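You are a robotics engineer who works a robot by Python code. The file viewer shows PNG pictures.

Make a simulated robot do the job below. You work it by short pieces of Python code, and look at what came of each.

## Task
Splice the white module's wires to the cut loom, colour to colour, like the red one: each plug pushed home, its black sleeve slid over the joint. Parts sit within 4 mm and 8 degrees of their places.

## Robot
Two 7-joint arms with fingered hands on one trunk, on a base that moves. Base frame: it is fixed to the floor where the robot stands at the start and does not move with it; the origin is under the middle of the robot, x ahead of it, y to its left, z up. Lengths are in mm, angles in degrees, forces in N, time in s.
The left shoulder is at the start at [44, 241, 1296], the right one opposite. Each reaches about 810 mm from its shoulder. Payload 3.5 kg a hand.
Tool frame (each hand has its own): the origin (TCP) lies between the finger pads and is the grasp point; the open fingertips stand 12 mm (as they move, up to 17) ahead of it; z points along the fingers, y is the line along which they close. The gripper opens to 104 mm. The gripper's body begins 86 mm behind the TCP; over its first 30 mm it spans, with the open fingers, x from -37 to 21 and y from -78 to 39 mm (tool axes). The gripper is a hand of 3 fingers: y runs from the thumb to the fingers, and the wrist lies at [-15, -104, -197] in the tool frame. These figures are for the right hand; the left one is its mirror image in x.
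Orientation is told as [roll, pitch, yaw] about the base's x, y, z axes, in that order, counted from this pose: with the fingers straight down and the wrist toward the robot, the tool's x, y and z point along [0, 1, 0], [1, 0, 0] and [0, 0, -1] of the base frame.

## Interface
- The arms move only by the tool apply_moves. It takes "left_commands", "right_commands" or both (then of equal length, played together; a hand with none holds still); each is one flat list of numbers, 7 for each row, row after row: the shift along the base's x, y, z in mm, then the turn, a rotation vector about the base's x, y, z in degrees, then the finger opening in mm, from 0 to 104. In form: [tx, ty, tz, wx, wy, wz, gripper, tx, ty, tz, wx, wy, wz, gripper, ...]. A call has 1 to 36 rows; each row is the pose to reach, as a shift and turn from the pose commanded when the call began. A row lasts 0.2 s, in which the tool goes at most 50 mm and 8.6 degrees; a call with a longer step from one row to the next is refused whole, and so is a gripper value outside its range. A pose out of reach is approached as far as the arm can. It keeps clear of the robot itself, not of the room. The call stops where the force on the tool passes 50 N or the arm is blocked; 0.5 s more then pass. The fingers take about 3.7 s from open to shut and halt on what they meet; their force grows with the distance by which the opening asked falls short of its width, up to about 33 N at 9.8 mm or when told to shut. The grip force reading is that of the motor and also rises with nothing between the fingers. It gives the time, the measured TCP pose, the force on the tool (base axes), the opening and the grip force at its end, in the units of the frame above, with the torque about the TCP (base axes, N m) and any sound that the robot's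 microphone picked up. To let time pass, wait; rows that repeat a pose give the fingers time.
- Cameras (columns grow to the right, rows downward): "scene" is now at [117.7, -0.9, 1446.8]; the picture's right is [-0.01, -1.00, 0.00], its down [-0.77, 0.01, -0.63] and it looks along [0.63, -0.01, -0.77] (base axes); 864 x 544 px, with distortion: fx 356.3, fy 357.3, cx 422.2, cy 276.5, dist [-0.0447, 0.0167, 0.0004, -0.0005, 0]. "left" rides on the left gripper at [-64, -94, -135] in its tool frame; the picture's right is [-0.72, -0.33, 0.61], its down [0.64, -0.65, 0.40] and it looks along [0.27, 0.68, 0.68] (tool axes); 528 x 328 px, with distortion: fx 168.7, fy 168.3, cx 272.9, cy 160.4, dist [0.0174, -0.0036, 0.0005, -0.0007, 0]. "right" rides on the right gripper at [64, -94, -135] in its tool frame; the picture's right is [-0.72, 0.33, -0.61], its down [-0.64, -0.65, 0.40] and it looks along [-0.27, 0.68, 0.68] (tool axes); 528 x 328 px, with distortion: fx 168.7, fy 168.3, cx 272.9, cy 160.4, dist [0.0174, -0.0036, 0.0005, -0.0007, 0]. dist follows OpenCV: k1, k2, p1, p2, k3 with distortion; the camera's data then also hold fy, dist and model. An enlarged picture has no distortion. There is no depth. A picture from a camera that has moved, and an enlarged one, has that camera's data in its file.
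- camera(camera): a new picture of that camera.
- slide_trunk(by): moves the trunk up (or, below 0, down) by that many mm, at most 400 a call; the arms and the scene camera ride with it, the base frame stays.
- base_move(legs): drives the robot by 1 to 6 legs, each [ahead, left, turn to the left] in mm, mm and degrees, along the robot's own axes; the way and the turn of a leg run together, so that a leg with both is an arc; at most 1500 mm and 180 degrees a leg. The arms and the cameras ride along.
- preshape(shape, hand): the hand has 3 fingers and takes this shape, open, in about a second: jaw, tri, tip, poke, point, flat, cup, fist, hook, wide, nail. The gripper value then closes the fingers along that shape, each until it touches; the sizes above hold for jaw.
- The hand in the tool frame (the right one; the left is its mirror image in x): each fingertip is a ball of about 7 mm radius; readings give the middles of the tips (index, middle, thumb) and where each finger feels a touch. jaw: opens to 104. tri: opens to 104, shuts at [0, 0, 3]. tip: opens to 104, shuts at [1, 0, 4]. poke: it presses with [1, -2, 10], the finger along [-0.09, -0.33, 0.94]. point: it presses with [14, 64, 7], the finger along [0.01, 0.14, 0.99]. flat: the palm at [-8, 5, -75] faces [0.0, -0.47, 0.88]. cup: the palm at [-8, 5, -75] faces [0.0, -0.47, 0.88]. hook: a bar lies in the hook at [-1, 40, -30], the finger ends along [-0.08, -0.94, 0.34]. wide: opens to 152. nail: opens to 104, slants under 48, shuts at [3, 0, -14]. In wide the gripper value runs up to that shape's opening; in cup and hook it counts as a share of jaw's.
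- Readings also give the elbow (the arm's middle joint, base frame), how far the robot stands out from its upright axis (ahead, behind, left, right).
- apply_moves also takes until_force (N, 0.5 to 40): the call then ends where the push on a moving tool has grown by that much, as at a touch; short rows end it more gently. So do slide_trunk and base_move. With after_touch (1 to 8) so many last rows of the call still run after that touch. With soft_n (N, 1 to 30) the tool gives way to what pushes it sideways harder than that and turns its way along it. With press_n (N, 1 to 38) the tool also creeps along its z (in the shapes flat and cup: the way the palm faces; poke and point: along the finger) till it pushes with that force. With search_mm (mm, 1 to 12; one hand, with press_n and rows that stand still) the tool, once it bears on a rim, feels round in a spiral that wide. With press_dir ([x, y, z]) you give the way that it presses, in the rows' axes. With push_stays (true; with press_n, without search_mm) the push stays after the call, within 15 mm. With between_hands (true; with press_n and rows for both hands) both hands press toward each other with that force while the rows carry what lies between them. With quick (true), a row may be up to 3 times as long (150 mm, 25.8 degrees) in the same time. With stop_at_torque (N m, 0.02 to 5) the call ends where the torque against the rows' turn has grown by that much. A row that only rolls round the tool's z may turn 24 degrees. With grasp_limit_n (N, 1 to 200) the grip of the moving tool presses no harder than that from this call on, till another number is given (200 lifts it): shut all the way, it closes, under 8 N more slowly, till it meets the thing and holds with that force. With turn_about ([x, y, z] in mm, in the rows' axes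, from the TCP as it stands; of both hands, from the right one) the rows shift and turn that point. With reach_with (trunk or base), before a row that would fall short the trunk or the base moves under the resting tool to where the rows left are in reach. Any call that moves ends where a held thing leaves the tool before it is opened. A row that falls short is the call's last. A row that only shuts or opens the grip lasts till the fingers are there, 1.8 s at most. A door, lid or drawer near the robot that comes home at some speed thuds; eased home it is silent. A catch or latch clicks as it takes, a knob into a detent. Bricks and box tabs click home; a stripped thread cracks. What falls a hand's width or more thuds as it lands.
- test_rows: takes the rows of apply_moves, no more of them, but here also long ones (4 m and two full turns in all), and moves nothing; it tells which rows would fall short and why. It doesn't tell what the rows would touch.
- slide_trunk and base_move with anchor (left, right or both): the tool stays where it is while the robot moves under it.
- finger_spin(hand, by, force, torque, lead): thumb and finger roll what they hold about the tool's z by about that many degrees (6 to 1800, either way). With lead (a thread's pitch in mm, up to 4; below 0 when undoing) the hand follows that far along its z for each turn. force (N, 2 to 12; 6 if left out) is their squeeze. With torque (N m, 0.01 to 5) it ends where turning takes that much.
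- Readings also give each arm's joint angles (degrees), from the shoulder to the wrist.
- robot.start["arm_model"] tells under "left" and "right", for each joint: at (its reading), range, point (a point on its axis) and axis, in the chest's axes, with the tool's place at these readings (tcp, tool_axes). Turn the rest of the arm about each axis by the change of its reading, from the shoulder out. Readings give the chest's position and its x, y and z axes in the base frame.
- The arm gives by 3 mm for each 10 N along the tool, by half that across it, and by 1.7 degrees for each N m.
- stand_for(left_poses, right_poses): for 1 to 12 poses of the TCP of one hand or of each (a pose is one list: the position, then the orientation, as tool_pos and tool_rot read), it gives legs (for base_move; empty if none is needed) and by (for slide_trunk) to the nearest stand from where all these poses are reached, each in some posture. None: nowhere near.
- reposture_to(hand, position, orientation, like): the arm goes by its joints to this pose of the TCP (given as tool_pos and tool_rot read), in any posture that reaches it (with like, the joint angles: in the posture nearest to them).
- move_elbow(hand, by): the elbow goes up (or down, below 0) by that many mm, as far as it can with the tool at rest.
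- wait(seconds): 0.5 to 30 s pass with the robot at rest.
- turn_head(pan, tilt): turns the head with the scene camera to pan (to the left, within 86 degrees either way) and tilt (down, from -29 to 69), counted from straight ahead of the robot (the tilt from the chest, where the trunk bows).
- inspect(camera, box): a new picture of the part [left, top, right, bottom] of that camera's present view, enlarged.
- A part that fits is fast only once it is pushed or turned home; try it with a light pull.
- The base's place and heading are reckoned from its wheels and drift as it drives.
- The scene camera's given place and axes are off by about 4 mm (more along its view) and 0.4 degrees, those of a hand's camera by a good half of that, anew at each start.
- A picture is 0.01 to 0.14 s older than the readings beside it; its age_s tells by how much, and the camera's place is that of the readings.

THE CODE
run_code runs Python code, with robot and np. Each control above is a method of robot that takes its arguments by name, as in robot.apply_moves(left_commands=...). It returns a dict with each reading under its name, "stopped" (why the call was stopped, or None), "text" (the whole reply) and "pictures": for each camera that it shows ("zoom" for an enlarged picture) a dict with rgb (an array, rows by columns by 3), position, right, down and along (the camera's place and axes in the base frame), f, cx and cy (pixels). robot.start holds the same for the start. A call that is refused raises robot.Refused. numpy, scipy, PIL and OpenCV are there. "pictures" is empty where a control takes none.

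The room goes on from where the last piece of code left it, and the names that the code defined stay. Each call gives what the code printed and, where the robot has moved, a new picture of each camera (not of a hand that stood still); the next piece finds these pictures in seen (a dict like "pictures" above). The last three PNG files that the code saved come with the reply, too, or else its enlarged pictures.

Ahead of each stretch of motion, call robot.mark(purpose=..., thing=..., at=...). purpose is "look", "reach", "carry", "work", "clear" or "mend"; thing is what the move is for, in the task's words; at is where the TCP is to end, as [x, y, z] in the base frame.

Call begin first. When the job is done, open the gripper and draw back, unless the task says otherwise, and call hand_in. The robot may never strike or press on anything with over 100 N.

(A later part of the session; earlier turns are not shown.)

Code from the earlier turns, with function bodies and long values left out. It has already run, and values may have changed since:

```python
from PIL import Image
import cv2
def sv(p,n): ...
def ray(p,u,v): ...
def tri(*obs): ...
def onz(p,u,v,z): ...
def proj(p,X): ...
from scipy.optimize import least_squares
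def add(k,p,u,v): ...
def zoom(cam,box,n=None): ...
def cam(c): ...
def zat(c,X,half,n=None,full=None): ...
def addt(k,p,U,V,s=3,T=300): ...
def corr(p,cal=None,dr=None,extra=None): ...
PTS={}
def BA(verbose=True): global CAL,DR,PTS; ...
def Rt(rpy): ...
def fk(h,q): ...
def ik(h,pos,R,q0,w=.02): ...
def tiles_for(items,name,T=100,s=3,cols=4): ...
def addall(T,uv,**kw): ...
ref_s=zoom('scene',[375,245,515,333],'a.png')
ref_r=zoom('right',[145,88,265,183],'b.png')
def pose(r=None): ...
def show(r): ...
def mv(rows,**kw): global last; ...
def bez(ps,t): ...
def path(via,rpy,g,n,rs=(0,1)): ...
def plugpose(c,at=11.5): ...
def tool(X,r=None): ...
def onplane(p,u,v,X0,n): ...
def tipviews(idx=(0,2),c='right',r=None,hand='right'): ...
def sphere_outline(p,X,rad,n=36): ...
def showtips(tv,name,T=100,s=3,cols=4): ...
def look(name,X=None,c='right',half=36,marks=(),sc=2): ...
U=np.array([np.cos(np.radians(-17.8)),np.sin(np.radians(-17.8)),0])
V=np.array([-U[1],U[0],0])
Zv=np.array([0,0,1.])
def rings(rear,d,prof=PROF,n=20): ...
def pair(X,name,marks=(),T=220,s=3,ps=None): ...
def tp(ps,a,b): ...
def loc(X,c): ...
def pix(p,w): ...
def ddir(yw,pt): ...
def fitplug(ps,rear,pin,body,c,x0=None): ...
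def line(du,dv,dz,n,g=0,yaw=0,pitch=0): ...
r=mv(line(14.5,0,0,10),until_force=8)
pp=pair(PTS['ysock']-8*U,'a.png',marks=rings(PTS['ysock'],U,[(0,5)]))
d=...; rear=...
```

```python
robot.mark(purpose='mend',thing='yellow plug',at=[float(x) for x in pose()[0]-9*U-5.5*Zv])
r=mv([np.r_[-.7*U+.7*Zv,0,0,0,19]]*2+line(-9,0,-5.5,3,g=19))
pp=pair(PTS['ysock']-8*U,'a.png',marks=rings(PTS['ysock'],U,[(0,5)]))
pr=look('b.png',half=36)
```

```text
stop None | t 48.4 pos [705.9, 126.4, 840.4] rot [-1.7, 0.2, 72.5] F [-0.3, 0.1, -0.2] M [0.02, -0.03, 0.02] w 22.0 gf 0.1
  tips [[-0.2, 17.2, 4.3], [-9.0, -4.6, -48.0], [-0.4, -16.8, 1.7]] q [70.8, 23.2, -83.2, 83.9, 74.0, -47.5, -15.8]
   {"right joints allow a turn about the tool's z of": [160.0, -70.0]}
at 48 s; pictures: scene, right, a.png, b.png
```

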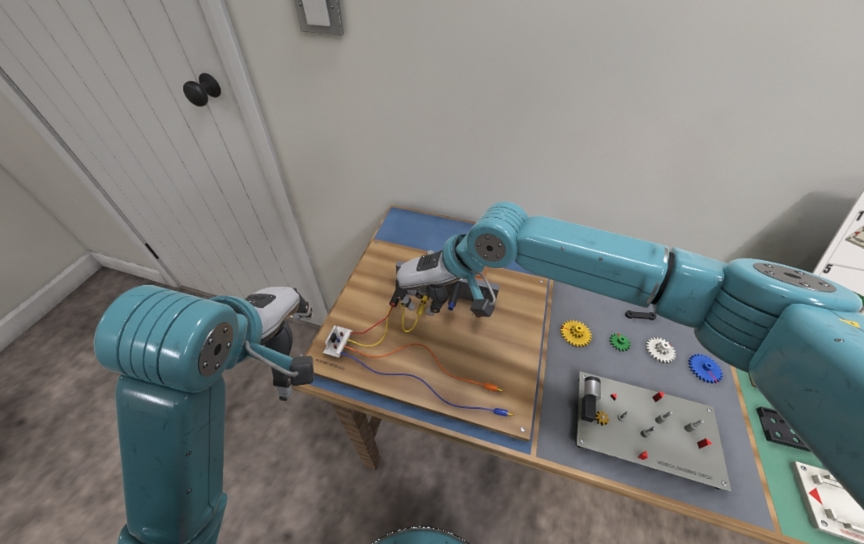

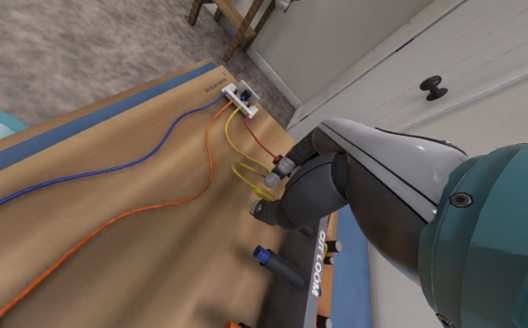

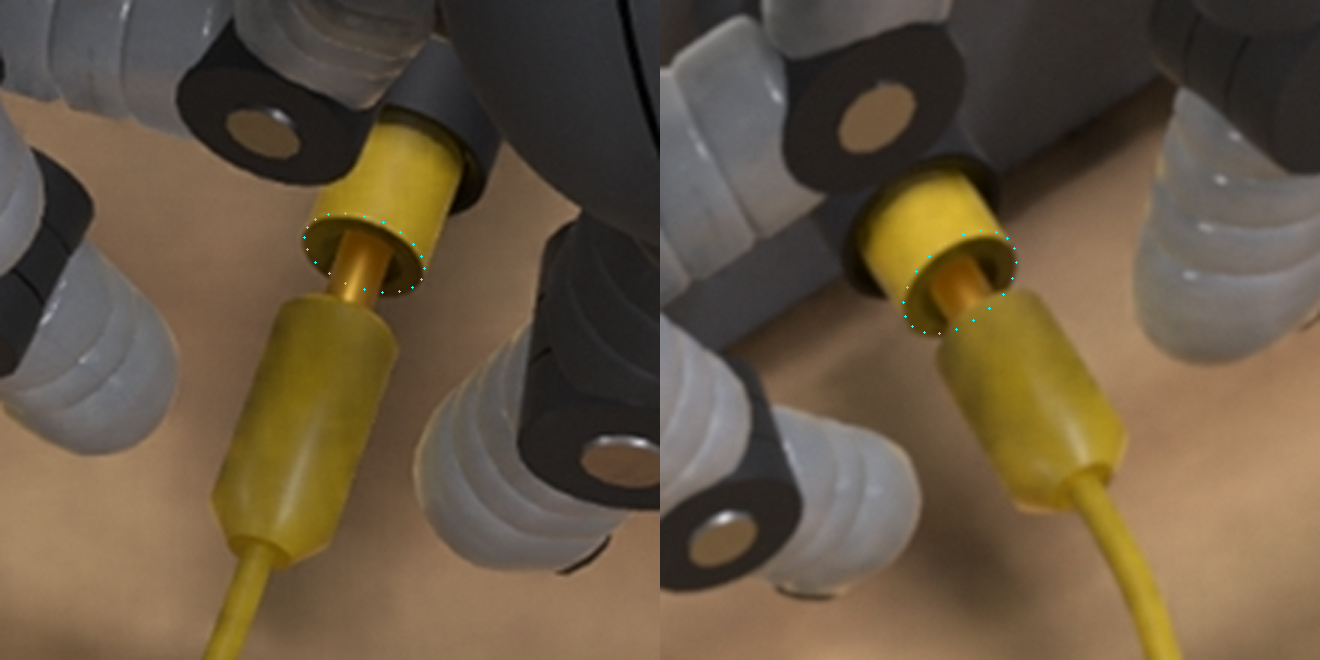

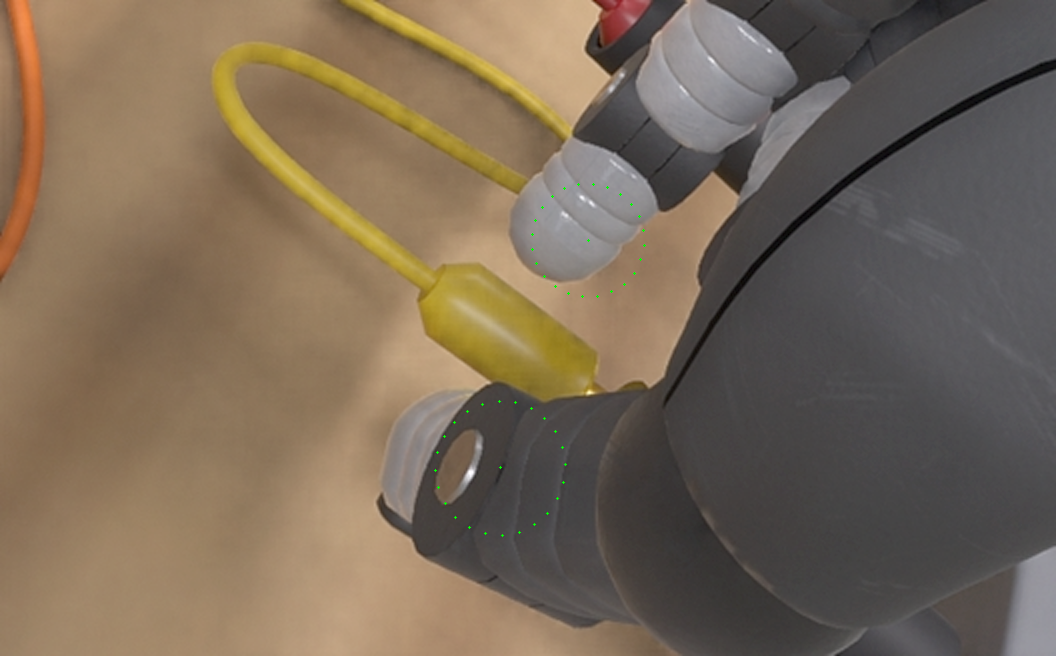

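```python
def fitball(ps,pts,X0,rad):
    rs=[ray(corr(p),*pix(p,w)) for p,ws in zip(ps,pts) for w in ws]
    s=least_squares(lambda x:[np.linalg.norm(np.cross(x[:3]-o,d))-x[3] for o,d in rs]+[(x[3]-rad)*.3],np.r_[X0,rad]); return s.x,s.fun
for nm,pts in (('index',[[(178,365),(170,415),(140,445),(100,455),(60,443),(160,315)],[(921,505),(912,465),(880,432),(908,553),(870,584)]]),('thumb',[[(416,470),(424,430),(425,520),(460,556),(510,571)],[(1135,280),(1143,325),(1175,355),(1210,363),(1255,352)]])):
    x,f=fitball(pp,pts,PTS['ysock']-15*U,7); print(nm,loc(x[:3],'y'),x[3],f.std())
rear,d,ang=fitplug(pp,[(260,552),(1085,489)],[[(343,236),(330,285),(391,254),(375,300)],[(932,292),(975,264)]],[[(212,497),(278,318),(331,544),(397,352)],[(1127,436),(1040,303),(1018,506),(941,370)]],'y')
```

```text
index [-24.11   0.25  -4.16] 14.549001103003222 2.3732135072132765
thumb [-25.42  -1.77  -7.11] 13.66474980961304 2.030343778766155
rear [-27.04   0.04  -4.03] [0.12, 0.12]
res [ 0.2   0.68  0.54 -0.77 -0.21 -0.23  0.25 -0.69  0.15 -0.28 -0.5  -0.17 -0.07  0.08  0.11 -1.67  0.14 -1.83]
rear [-27.     0.04  -4.13] tip [ 4.3   0.09 -0.64] yaw,pitch [0.11 6.35]
at 48 s; pictures: none, as the robot has not moved
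```

```python
for nm,sg,pts in (('index',1,[[(178,365),(170,415),(140,445),(100,455),(60,443),(160,315)],[(921,505),(912,465),(880,432),(908,553),(870,584)]]),('thumb',-1,[[(416,470),(424,430),(425,520),(460,556),(510,571)],[(1135,280),(1143,325),(1175,355),(1210,363),(1255,352)]])):
    x,f=fitball(pp,pts,PTS['ysock']-17*U+sg*18*V-2*Zv,7); print(nm,loc(x[:3],'y'),x[3],f.std())
print(loc(pose()[0],'y'))
```

```text
index [-15.7   17.19  -2.3 ] 6.752144937979926 0.26949057680038446
thumb [-17.09 -17.08   0.23] 7.337560649930673 0.06625939849460313
[-13.35  -2.6    0.56]
at 48 s; pictures: none, as the robot has not moved
```

```python
r=mv(line(-1.5,0,-2,1,g=19)+line(-1.5,0,-2,1,g=0)*4,grasp_limit_n=25)
pp=pair(PTS['ysock']-8*U,'a.png',marks=rings(PTS['ysock'],U,[(0,5)]))
```

```text
stop None | t 50.7 pos [703.5, 126.0, 837.9] rot [-1.7, 0.2, 72.5] F [0.2, -2.1, -0.1] M [0.01, 0.01, -0.03] w 6.1 gf 25.5
  tips [[2.6, 7.9, 2.5], [-9.3, -3.4, -56.3], [1.1, -9.9, 1.5]] q [70.5, 23.1, -83.3, 84.0, 73.6, -47.3, -15.5]
   {'left_mean force': [0.48, 0.05, 0.0], 'right_mean force': [-0.49, -1.14, 0.14], 'right_touch': [[1.4, 4.5, 2.6], None, [0.1, -6.3, 1.2]], "right joints allow a turn about the tool's z of": [160.0, -70.0]}
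at 51 s; pictures: scene, right, a.png
```

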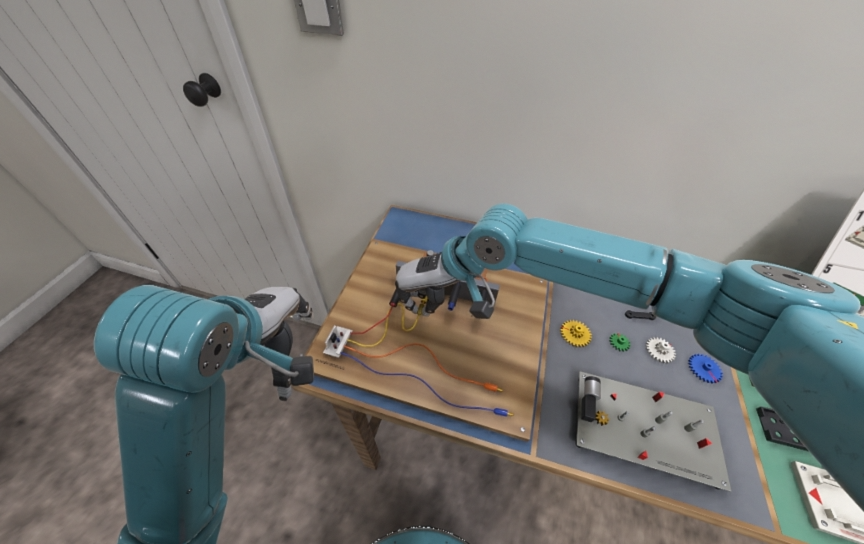

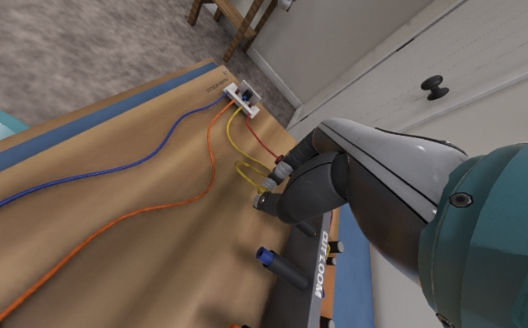

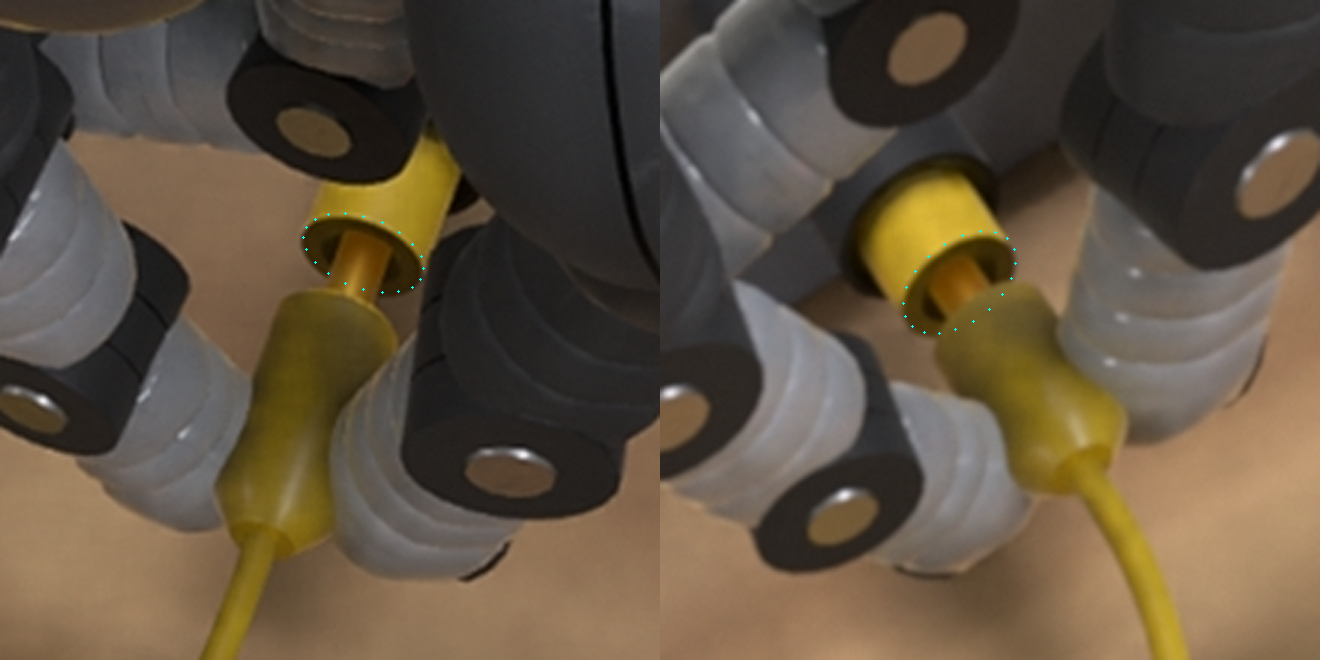

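```python
rr=loc(tp(pp,(263,540),(1085,470))[0],'y'); print(rr)
dz=(.2-rr[2])*.65; pit=-np.degrees(np.arctan2(.2-rr[2],30))
robot.mark(purpose='work',thing='yellow plug',at=[float(x) for x in pose()[0]+6*U+dz*Zv])
rows=[line(.5,-.3,dz*.6,1,pitch=pit*.6)[0]]+[line(u,-.3,dz,1,pitch=pit)[0] for u in np.arange(1.5,10.6,1)]
r=mv(rows,until_force=16)
pp=pair(PTS['ysock']-8*U,'a.png',marks=rings(PTS['ysock'],U,[(0,5)]))
```

```text
[-27.48  -0.41  -1.53]
stop None | t 53.5 pos [709.8, 126.0, 839.3] rot [1.6, 0.2, 72.7] F [-7.8, 2.1, -1.3] M [0.0, 0.0, 0.01] w 6.1 gf 25.1
  tips [[2.6, 7.9, 2.5], [-8.3, -2.2, -58.9], [2.5, -9.4, 1.6]] q [70.5, 21.7, -81.5, 78.9, 80.3, -49.0, -21.4]
   {'right_touch': [[2.2, 5.0, 3.0], None, [1.6, -5.5, 0.6]], "right joints allow a turn about the tool's z of": [160.0, -50.0]}
at 53 s; pictures: scene, right, a.png
```

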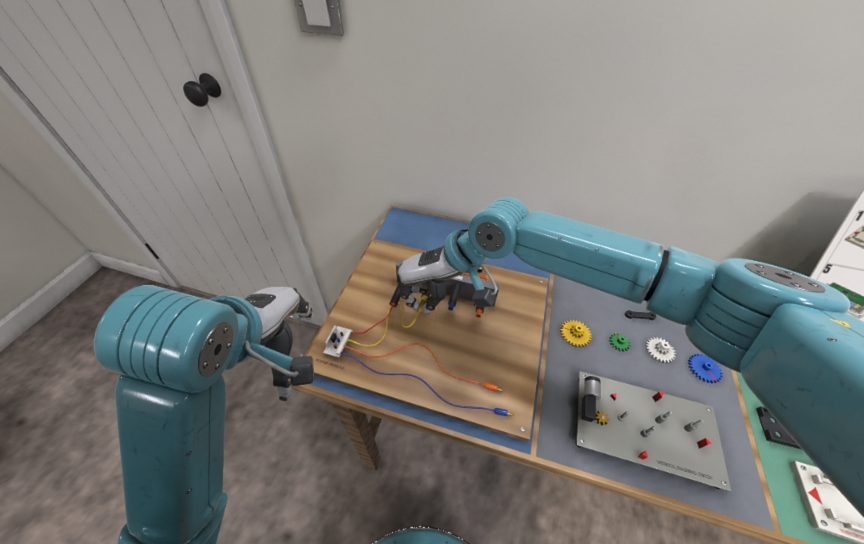

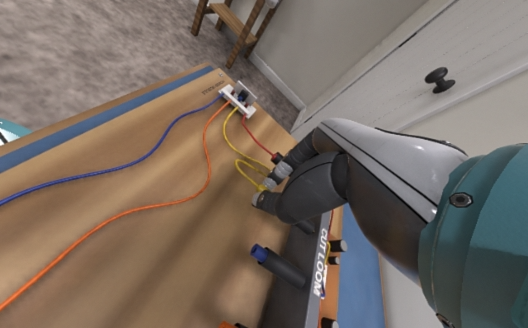

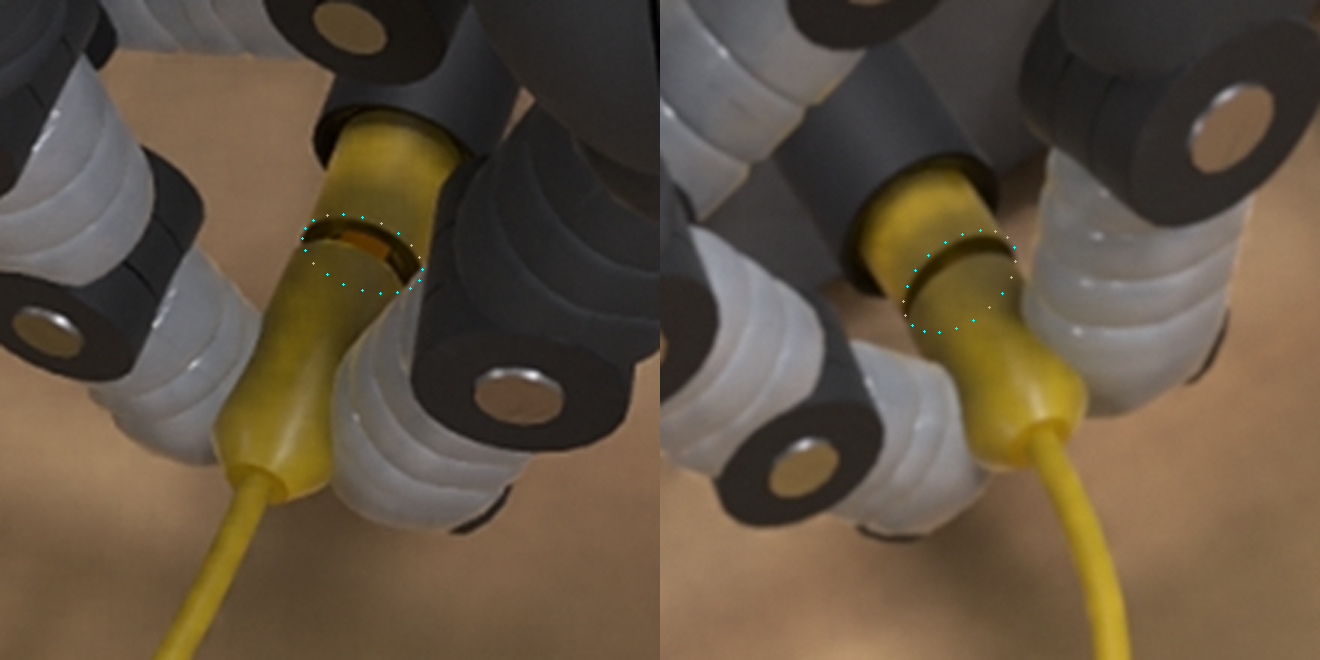

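```python
rr=loc(tp(pp,(258,484),(1041,440))[0],'y'); print(rr)
dv=-rr[1]*.6; dz=(.2-rr[2])*.6
rows=[line(u,dv*min(1,u/1.6)-.2*u,dz*min(1,u/1.6),1)[0] for u in np.arange(.8,6.5,.8)]
r=mv(rows,until_force=10)
pp=pair(PTS['ysock']-8*U,'a.png',marks=rings(PTS['ysock'],U,[(0,5)]))
```

```text
[-23.19   1.29  -0.18]
stop None | t 55.4 pos [713.9, 123.9, 839.4] rot [1.9, 0.2, 72.9] F [-14.5, 5.4, -0.8] M [0.01, 0.05, 0.05] w 6.1 gf 25.3
  tips [[1.5, 7.6, 4.1], [-8.3, -2.2, -58.9], [2.5, -9.4, 1.6]] q [70.5, 21.5, -81.2, 77.8, 81.4, -49.4, -22.9]
   {'right_touch': [[1.7, 4.7, 3.2], None, [1.5, -5.1, 0.9]], "right joints allow a turn about the tool's z of": [160.0, -50.0], 'heard': 'snap'}
at 55 s; pictures: scene, a.png
```

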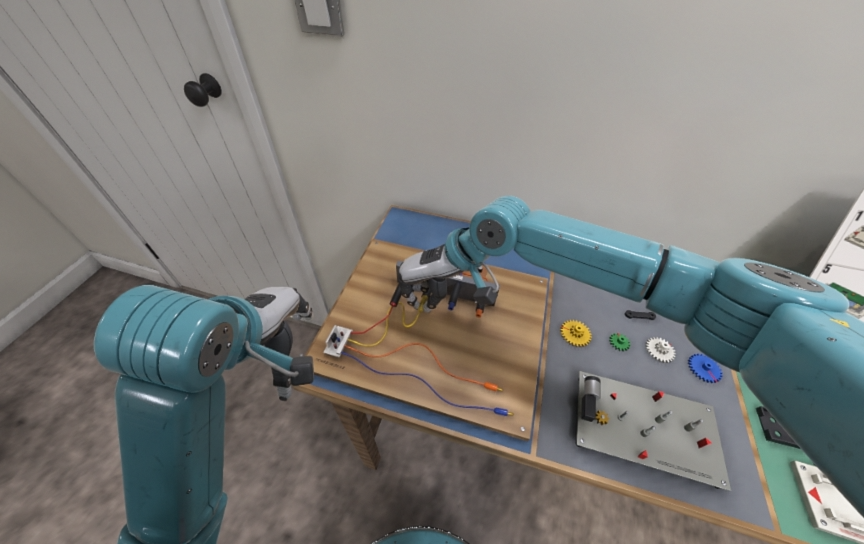

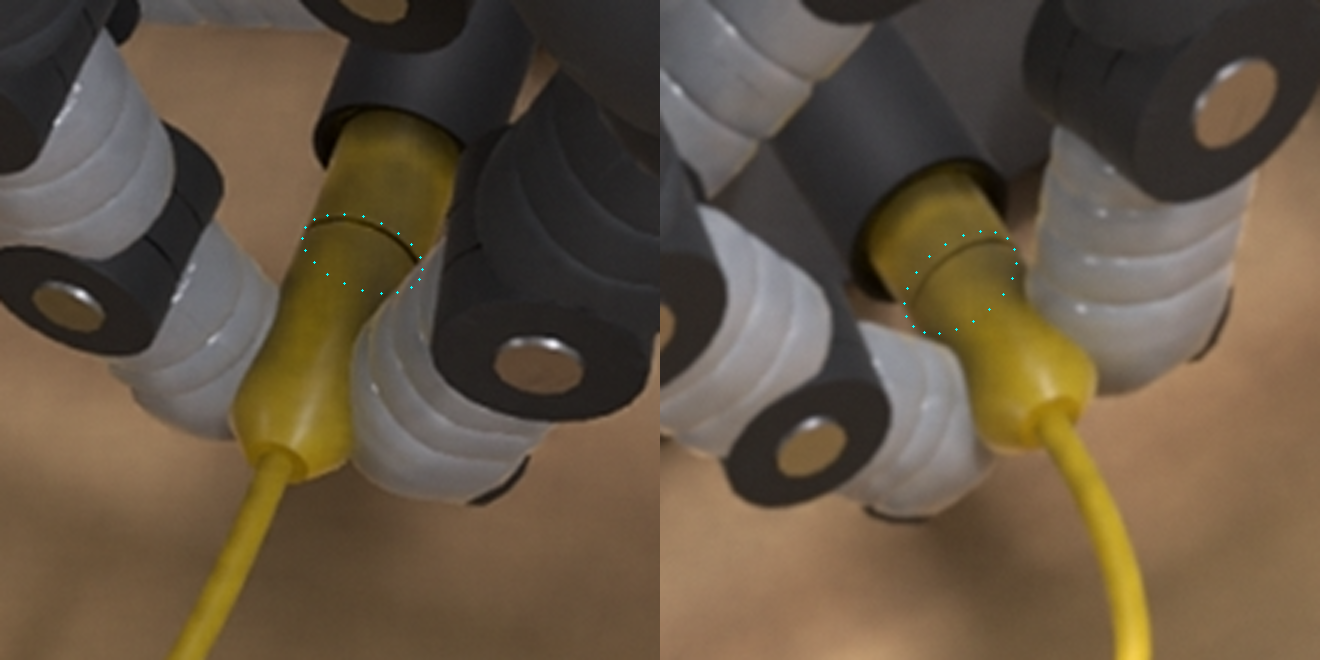

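```python
print(loc(tp(pp,(277,463),(1053,420))[0],'y'))
def FU(r):
    F=np.array(r.get('right_mean force',r['right_contact_force'])); return np.array([F@U,F@V,F[2]])
rows=line(-9.5,1.0,0,4); r=mv(rows+[rows[-1]]*2); print(FU(r))
pp=pair(PTS['ysock']-8*U,'a.png',marks=rings(PTS['ysock'],U,[(0,5)]))
# sleeve geometry from the reference pictures
PTS['rsock']=PTS['ysock']+(PTS['ysock']-PTS['osock'])/2
def overlay(p,marks,name,sc=2):
    q=corr(p); im=cv2.resize(p['rgb'],None,fx=sc,fy=sc,interpolation=cv2.INTER_CUBIC); im=(255*(im/255.)**.7).astype(np.uint8)
    for M in marks: cv2.circle(im,tuple(int(round(x)) for x in (proj(q,M)+.5)*sc-.5),1,(0,255,255),-1)
    Image.fromarray(im).save(name)
mk=rings(PTS['rsock'],U,[(-20,7),(30,7)])+sum([rings(PTS[c+'sock'],U,[(11,7),(61,7)]) for c in 'ybo'],[])
overlay(ref_s,mk,'b.png'); overlay(ref_r,mk,'c.png',3)
```

```text
[-21.9    0.03   0.59]
stop None | t 56.6 pos [708.1, 124.2, 839.5] rot [1.3, 0.3, 72.5] F [-1.4, 1.4, -1.2] M [0.01, 0.01, -0.05] w 6.2 gf 24.5
  tips [[0.8, 8.2, 4.8], [-8.3, -2.2, -58.9], [0.1, -8.9, 2.3]] q [70.4, 22.2, -81.4, 79.9, 79.4, -49.0, -20.5]
   {'left_mean force': [-0.12, -0.35, -0.45], 'right_mean force': [-2.24, 0.95, -1.53], 'right_touch': [[1.0, 5.3, 3.1], None, [0.0, -5.0, 1.4]], "right joints allow a turn about the tool's z of": [160.0, -60.0]}
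[-2.42  0.22 -1.53]
at 57 s; pictures: scene, a.png, b.png, c.png
```

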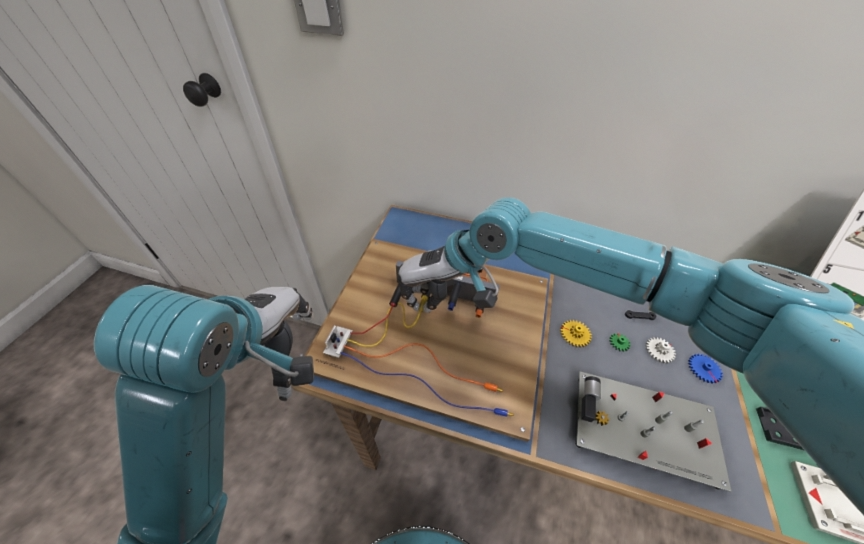

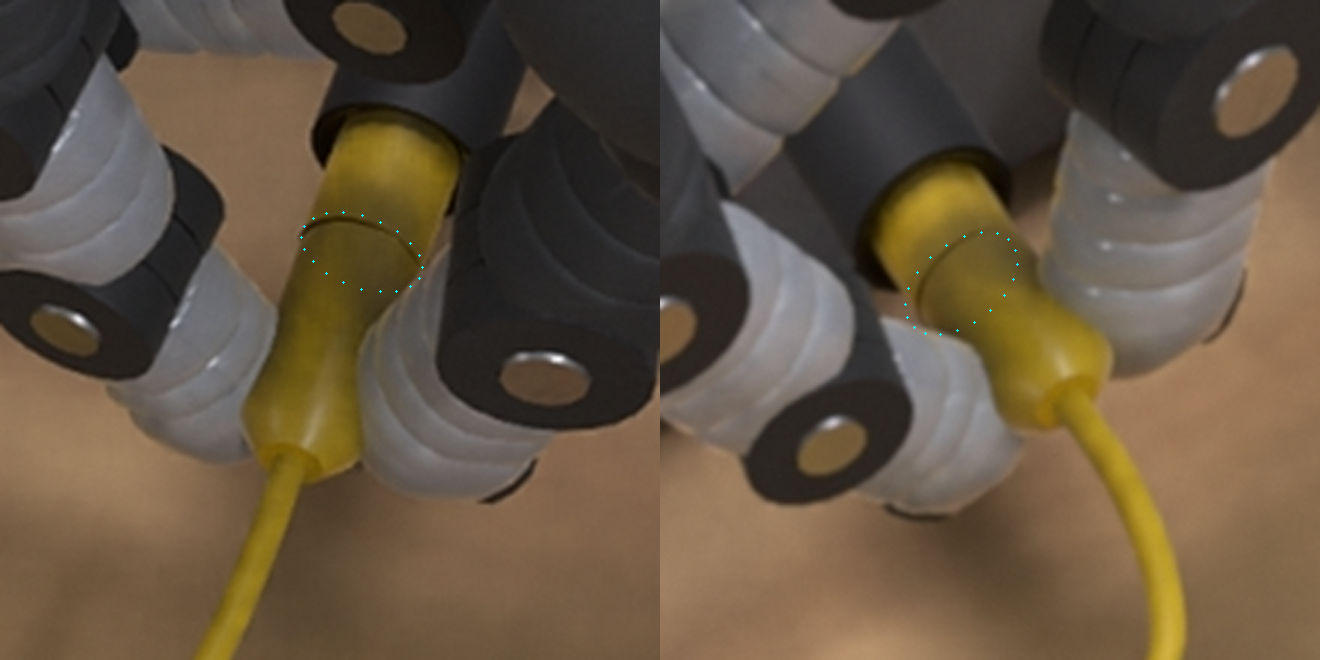

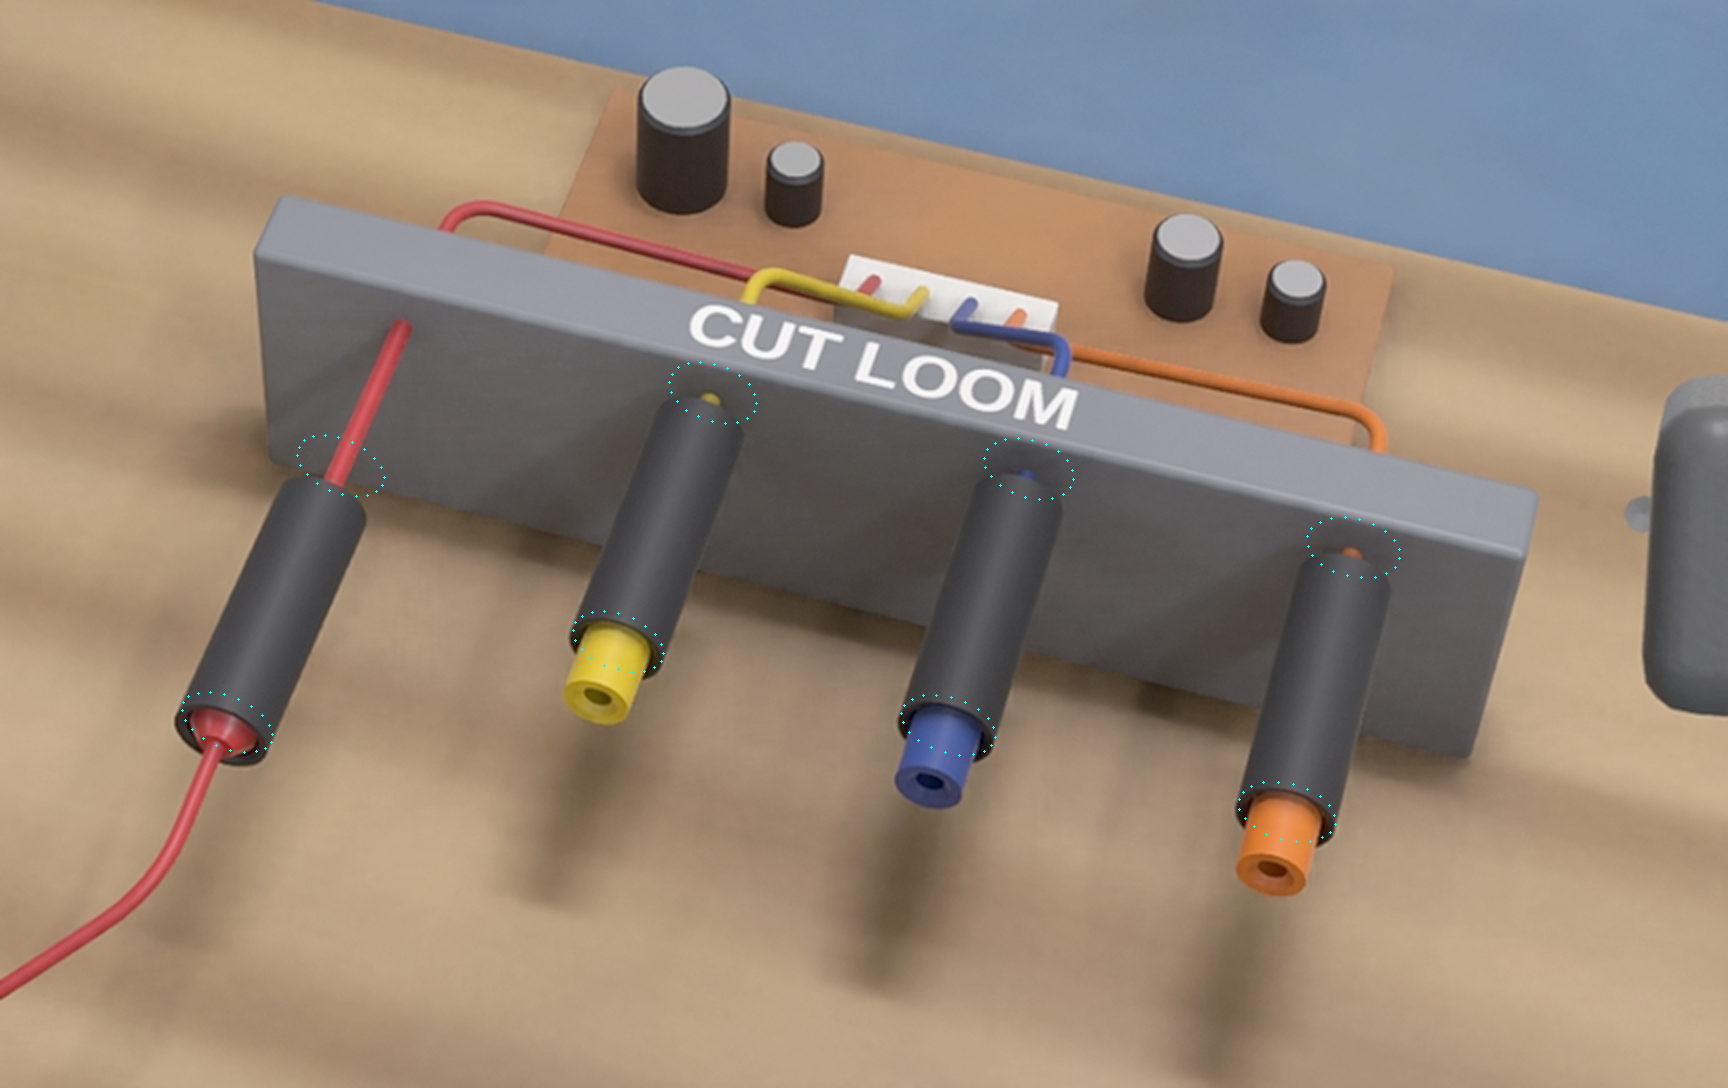

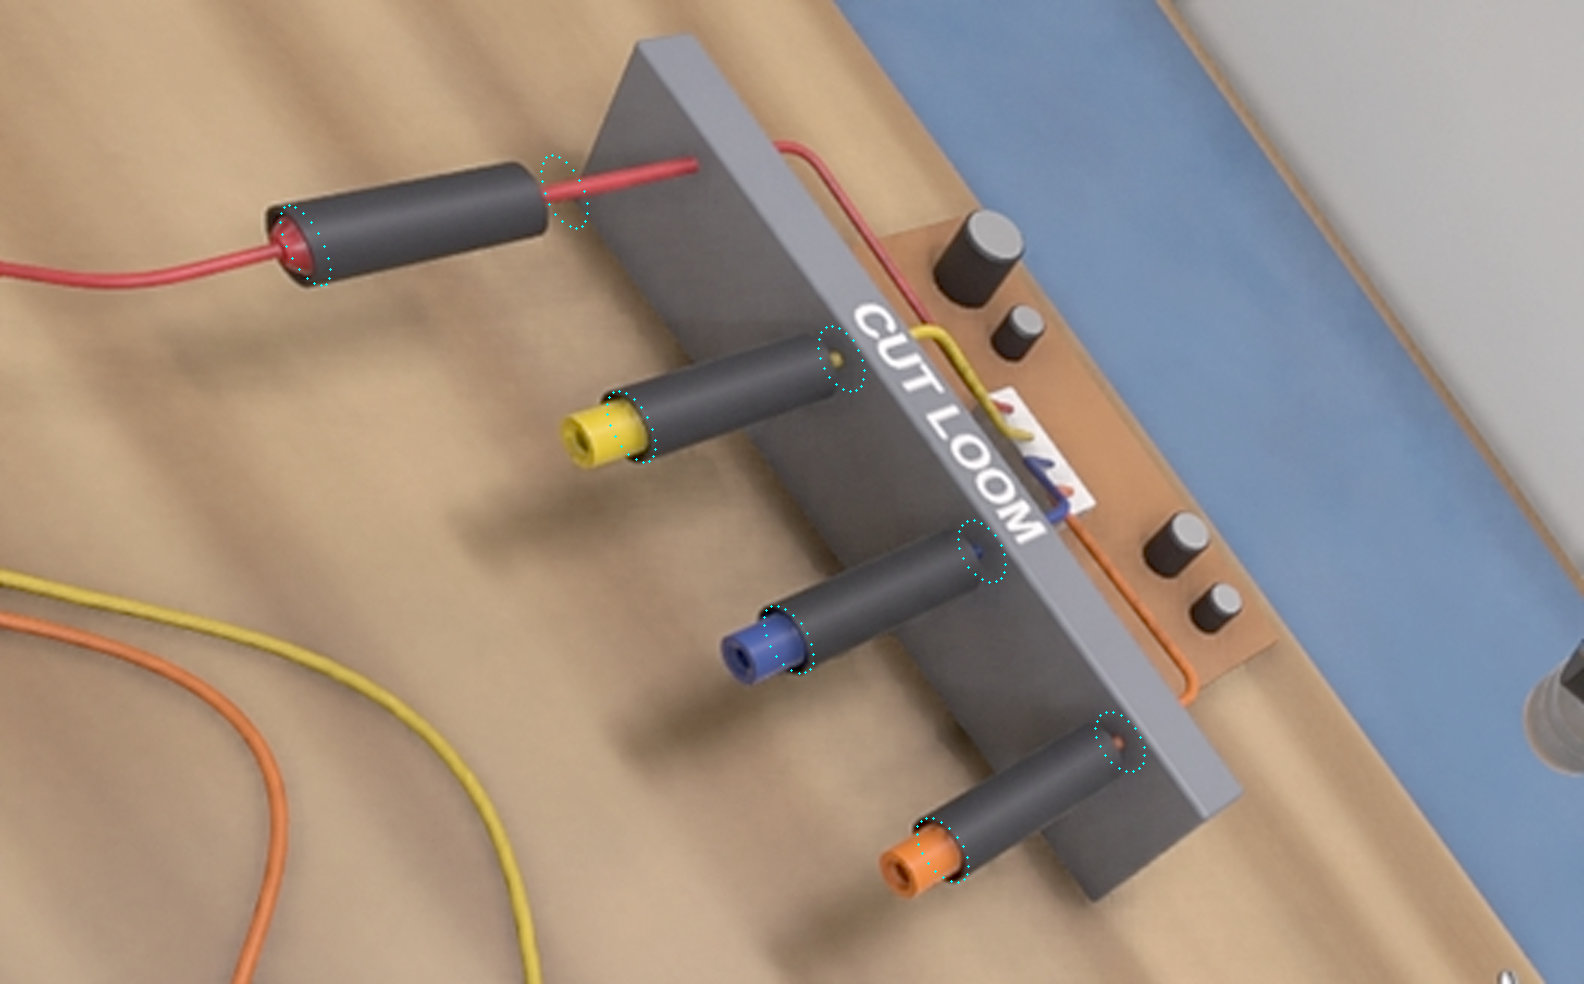

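```python
rows=line(-4.5,1.2,-1.2,2); r=mv(rows+[rows[-1]]*2); print(FU(r))
pp=pair(PTS['ysock']-8*U,'a.png',marks=rings(PTS['ysock'],U,[(0,5)]))
```

```text
stop None | t 57.5 pos [706.7, 124.3, 838.3] rot [1.1, 0.4, 72.2] F [2.7, -3.8, 0.5] M [0.0, 0.0, -0.03] w 6.3 gf 24.9
  tips [[0.8, 7.7, 3.1], [-8.3, -2.2, -58.9], [-0.8, -9.2, 1.8]] q [70.3, 22.3, -81.6, 80.4, 78.5, -48.8, -19.5]
   {'left_mean force': [-0.62, 0.23, -0.37], 'right_mean force': [1.43, -3.37, 0.42], 'right_touch': [[0.4, 4.2, 2.9], None, [-1.0, -5.1, 1.4]], "right joints allow a turn about the tool's z of": [160.0, -60.0]}
[ 2.39 -2.77  0.42]
at 58 s; pictures: scene, a.png
```

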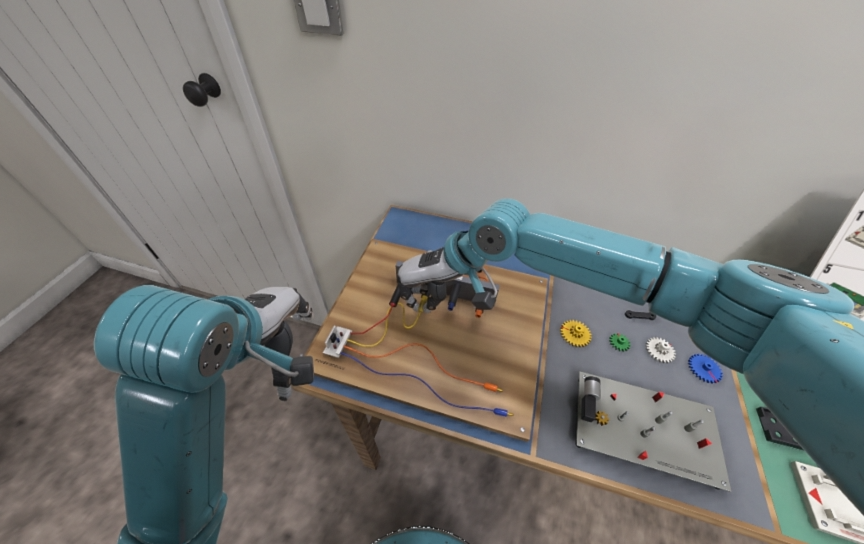

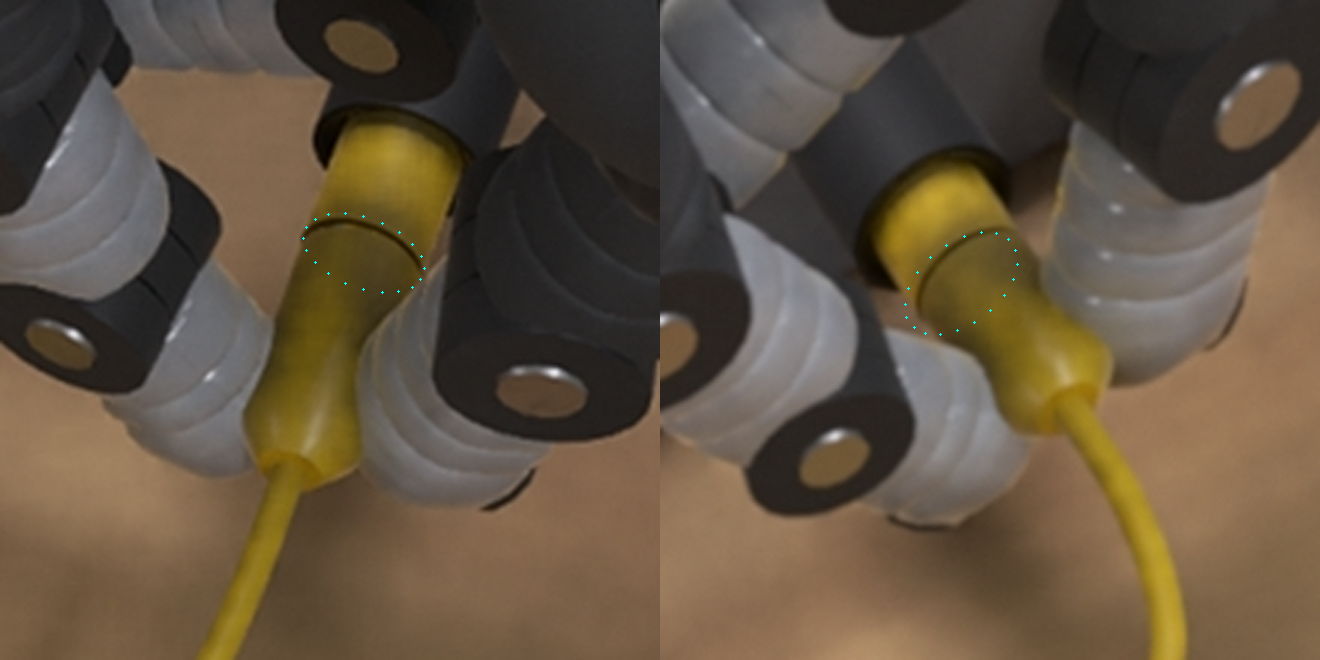

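```python
robot.mark(purpose='reach',thing='black sleeve of the yellow wire',at=[float(x) for x in pose()[0]+37*U+1.8*Zv])
rows=line(1.2,-1,0,1,g=24)*2+[line(u,-.7,1.8*u/38,1,g=24,pitch=1.1*u/38)[0] for u in (4,12,22,32,38)]
r=mv(rows)
pp=pair(PTS['ysock']+8*U,'a.png',marks=rings(PTS['ysock'],U,[(0,5)]),T=320,s=2)
pr=look('b.png',half=50); print(loc(pose()[0],'y'))
```

```text
stop None | t 59.4 pos [742.4, 113.7, 842.3] rot [0.3, 0.4, 72.6] F [-1.1, -0.6, -0.9] M [0.0, -0.01, 0.0] w 24.9 gf 0.0
  tips [[0.3, 19.3, 4.1], [-9.2, -3.6, -48.2], [0.1, -19.8, 3.5]] q [71.2, 19.5, -79.2, 70.8, 83.6, -50.4, -29.1]
   {"right joints allow a turn about the tool's z of": [150.0, -40.0]}
[25.29 -3.54  2.46]
at 59 s; pictures: scene, right, a.png, b.png
```

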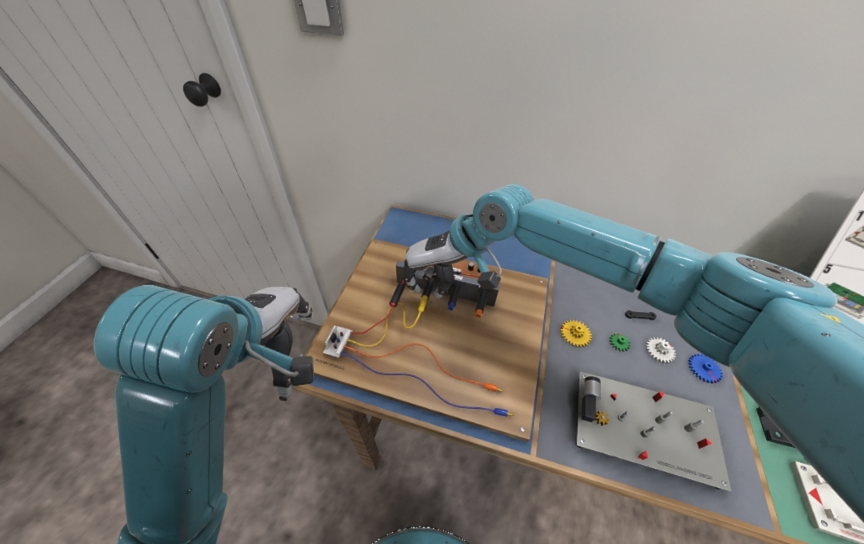

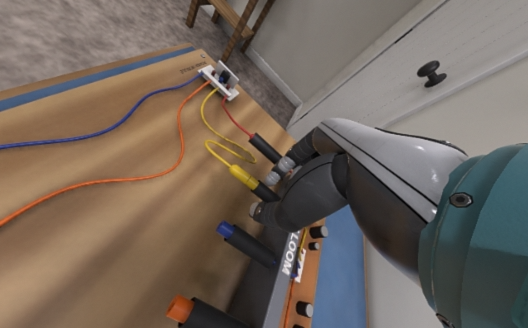

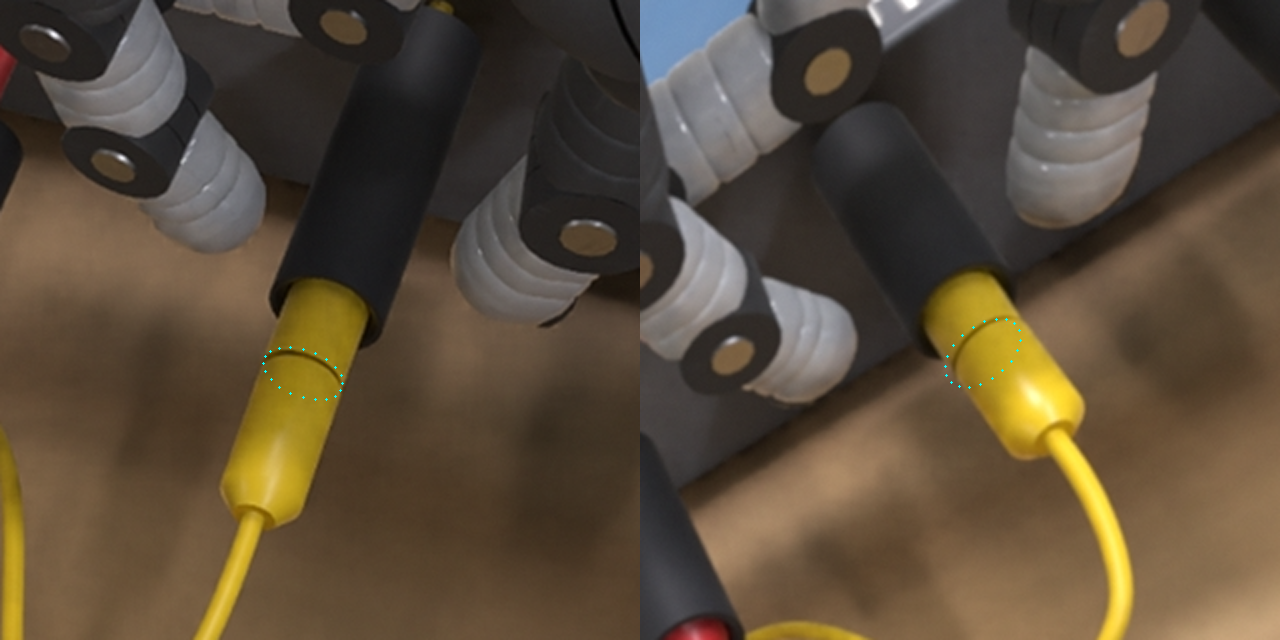

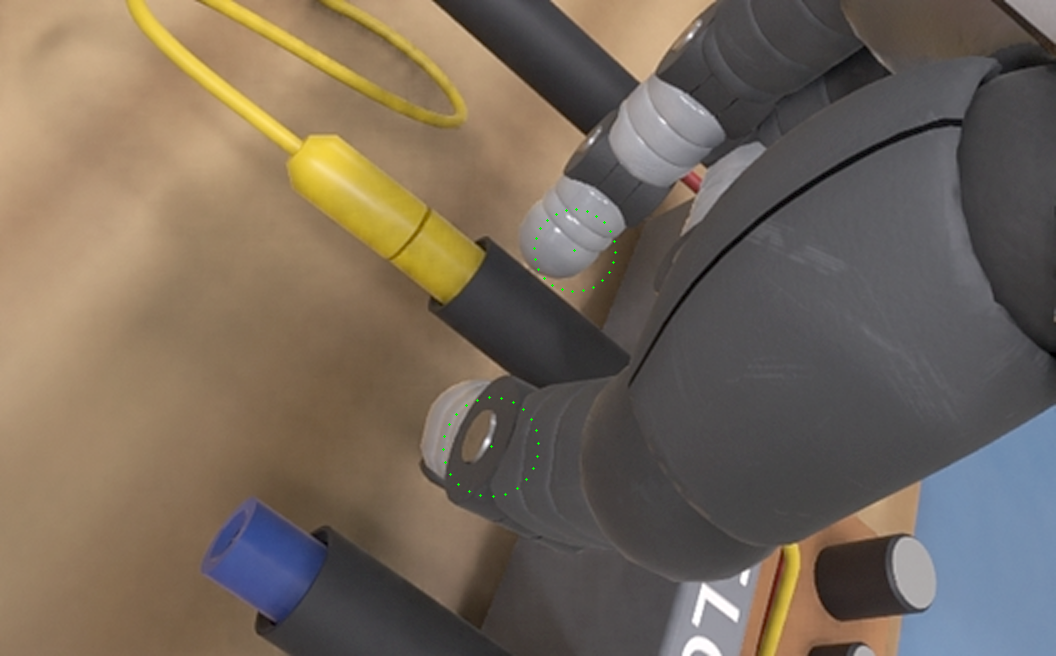

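```python
B=[]
for nm,sg,pts in (('index',1,[[(266,200),(260,226),(240,246),(215,252),(185,245),(258,175)],[(857,340),(850,315),(830,297),(850,372),(825,395)]]),('thumb',-1,[[(452,260),(458,232),(460,292),(485,317),(515,324)],[(1007,178),(1013,207),(1035,224),(1060,228),(1090,220)]])):
    x,f=fitball(pp,pts,PTS['ysock']+22*U+sg*20*V,7); B.append(loc(x[:3],'y')); print(nm,B[-1],x[3],f.std())
m=np.mean(B,0); print(m)
dv=float(np.clip(-m[1],-2,2)); dz=float(np.clip(-.5-m[2],-2.5,2.5))
r=mv(line(0,dv,dz,1,g=0)*4,grasp_limit_n=10); print(FU(r))
robot.mark(purpose='work',thing='black sleeve of the yellow wire',at=[float(x) for x in pose()[0]-32*U])
r=mv(line(-31,0,0,9),until_force=7); print(FU(r))
pp=pair(PTS['ysock']-0*U,'a.png',marks=rings(PTS['ysock'],U,[(-22.5,7),(22,7)]),T=320,s=2)
pr=look('b.png',half=50); print(loc(pose()[0],'y'))
```

```text
index [21.48 18.13 -0.25] 6.6832435497661 0.41226085104265753
thumb [ 22.6  -20.02   0.94] 7.537445327783903 0.2217953256873403
[22.04 -0.95  0.34]
stop None | t 61.5 pos [742.8, 115.2, 839.1] rot [0.3, 0.4, 72.6] F [0.5, -1.3, -0.1] M [0.04, 0.0, -0.02] w 9.1 gf 9.6
  tips [[0.0, 9.8, 3.9], [-9.5, -3.2, -58.0], [0.4, -12.5, 3.2]] q [71.0, 19.3, -79.2, 70.6, 83.4, -50.2, -29.2]
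   {'left_mean force': [-0.16, -0.02, -0.04], 'right_mean force': [0.03, -0.2, 0.01], 'right_touch': [[1.3, 5.8, 2.0], None, [-0.3, -8.3, 0.9]], "right joints allow a turn about the tool's z of": [150.0, -40.0]}
[ 0.09 -0.18  0.01]
stop None | t 63.7 pos [713.6, 123.8, 839.5] rot [0.2, 0.4, 72.6] F [1.0, 0.0, 0.0] M [0.0, -0.03, -0.03] w 8.8 gf 10.1
  tips [[0.0, 9.8, 3.9], [-8.5, -2.0, -57.9], [0.4, -12.5, 3.2]] q [71.1, 22.1, -82.4, 79.9, 78.7, -48.3, -19.9]
   {'right_touch': [[1.7, 5.9, 2.5], None, [0.0, -8.0, 0.2]], "right joints allow a turn about the tool's z of": [160.0, -60.0]}
[0.95 0.31 0.  ]
[-5.22 -2.72 -0.34]
at 64 s; pictures: scene, right, a.png, b.png
```

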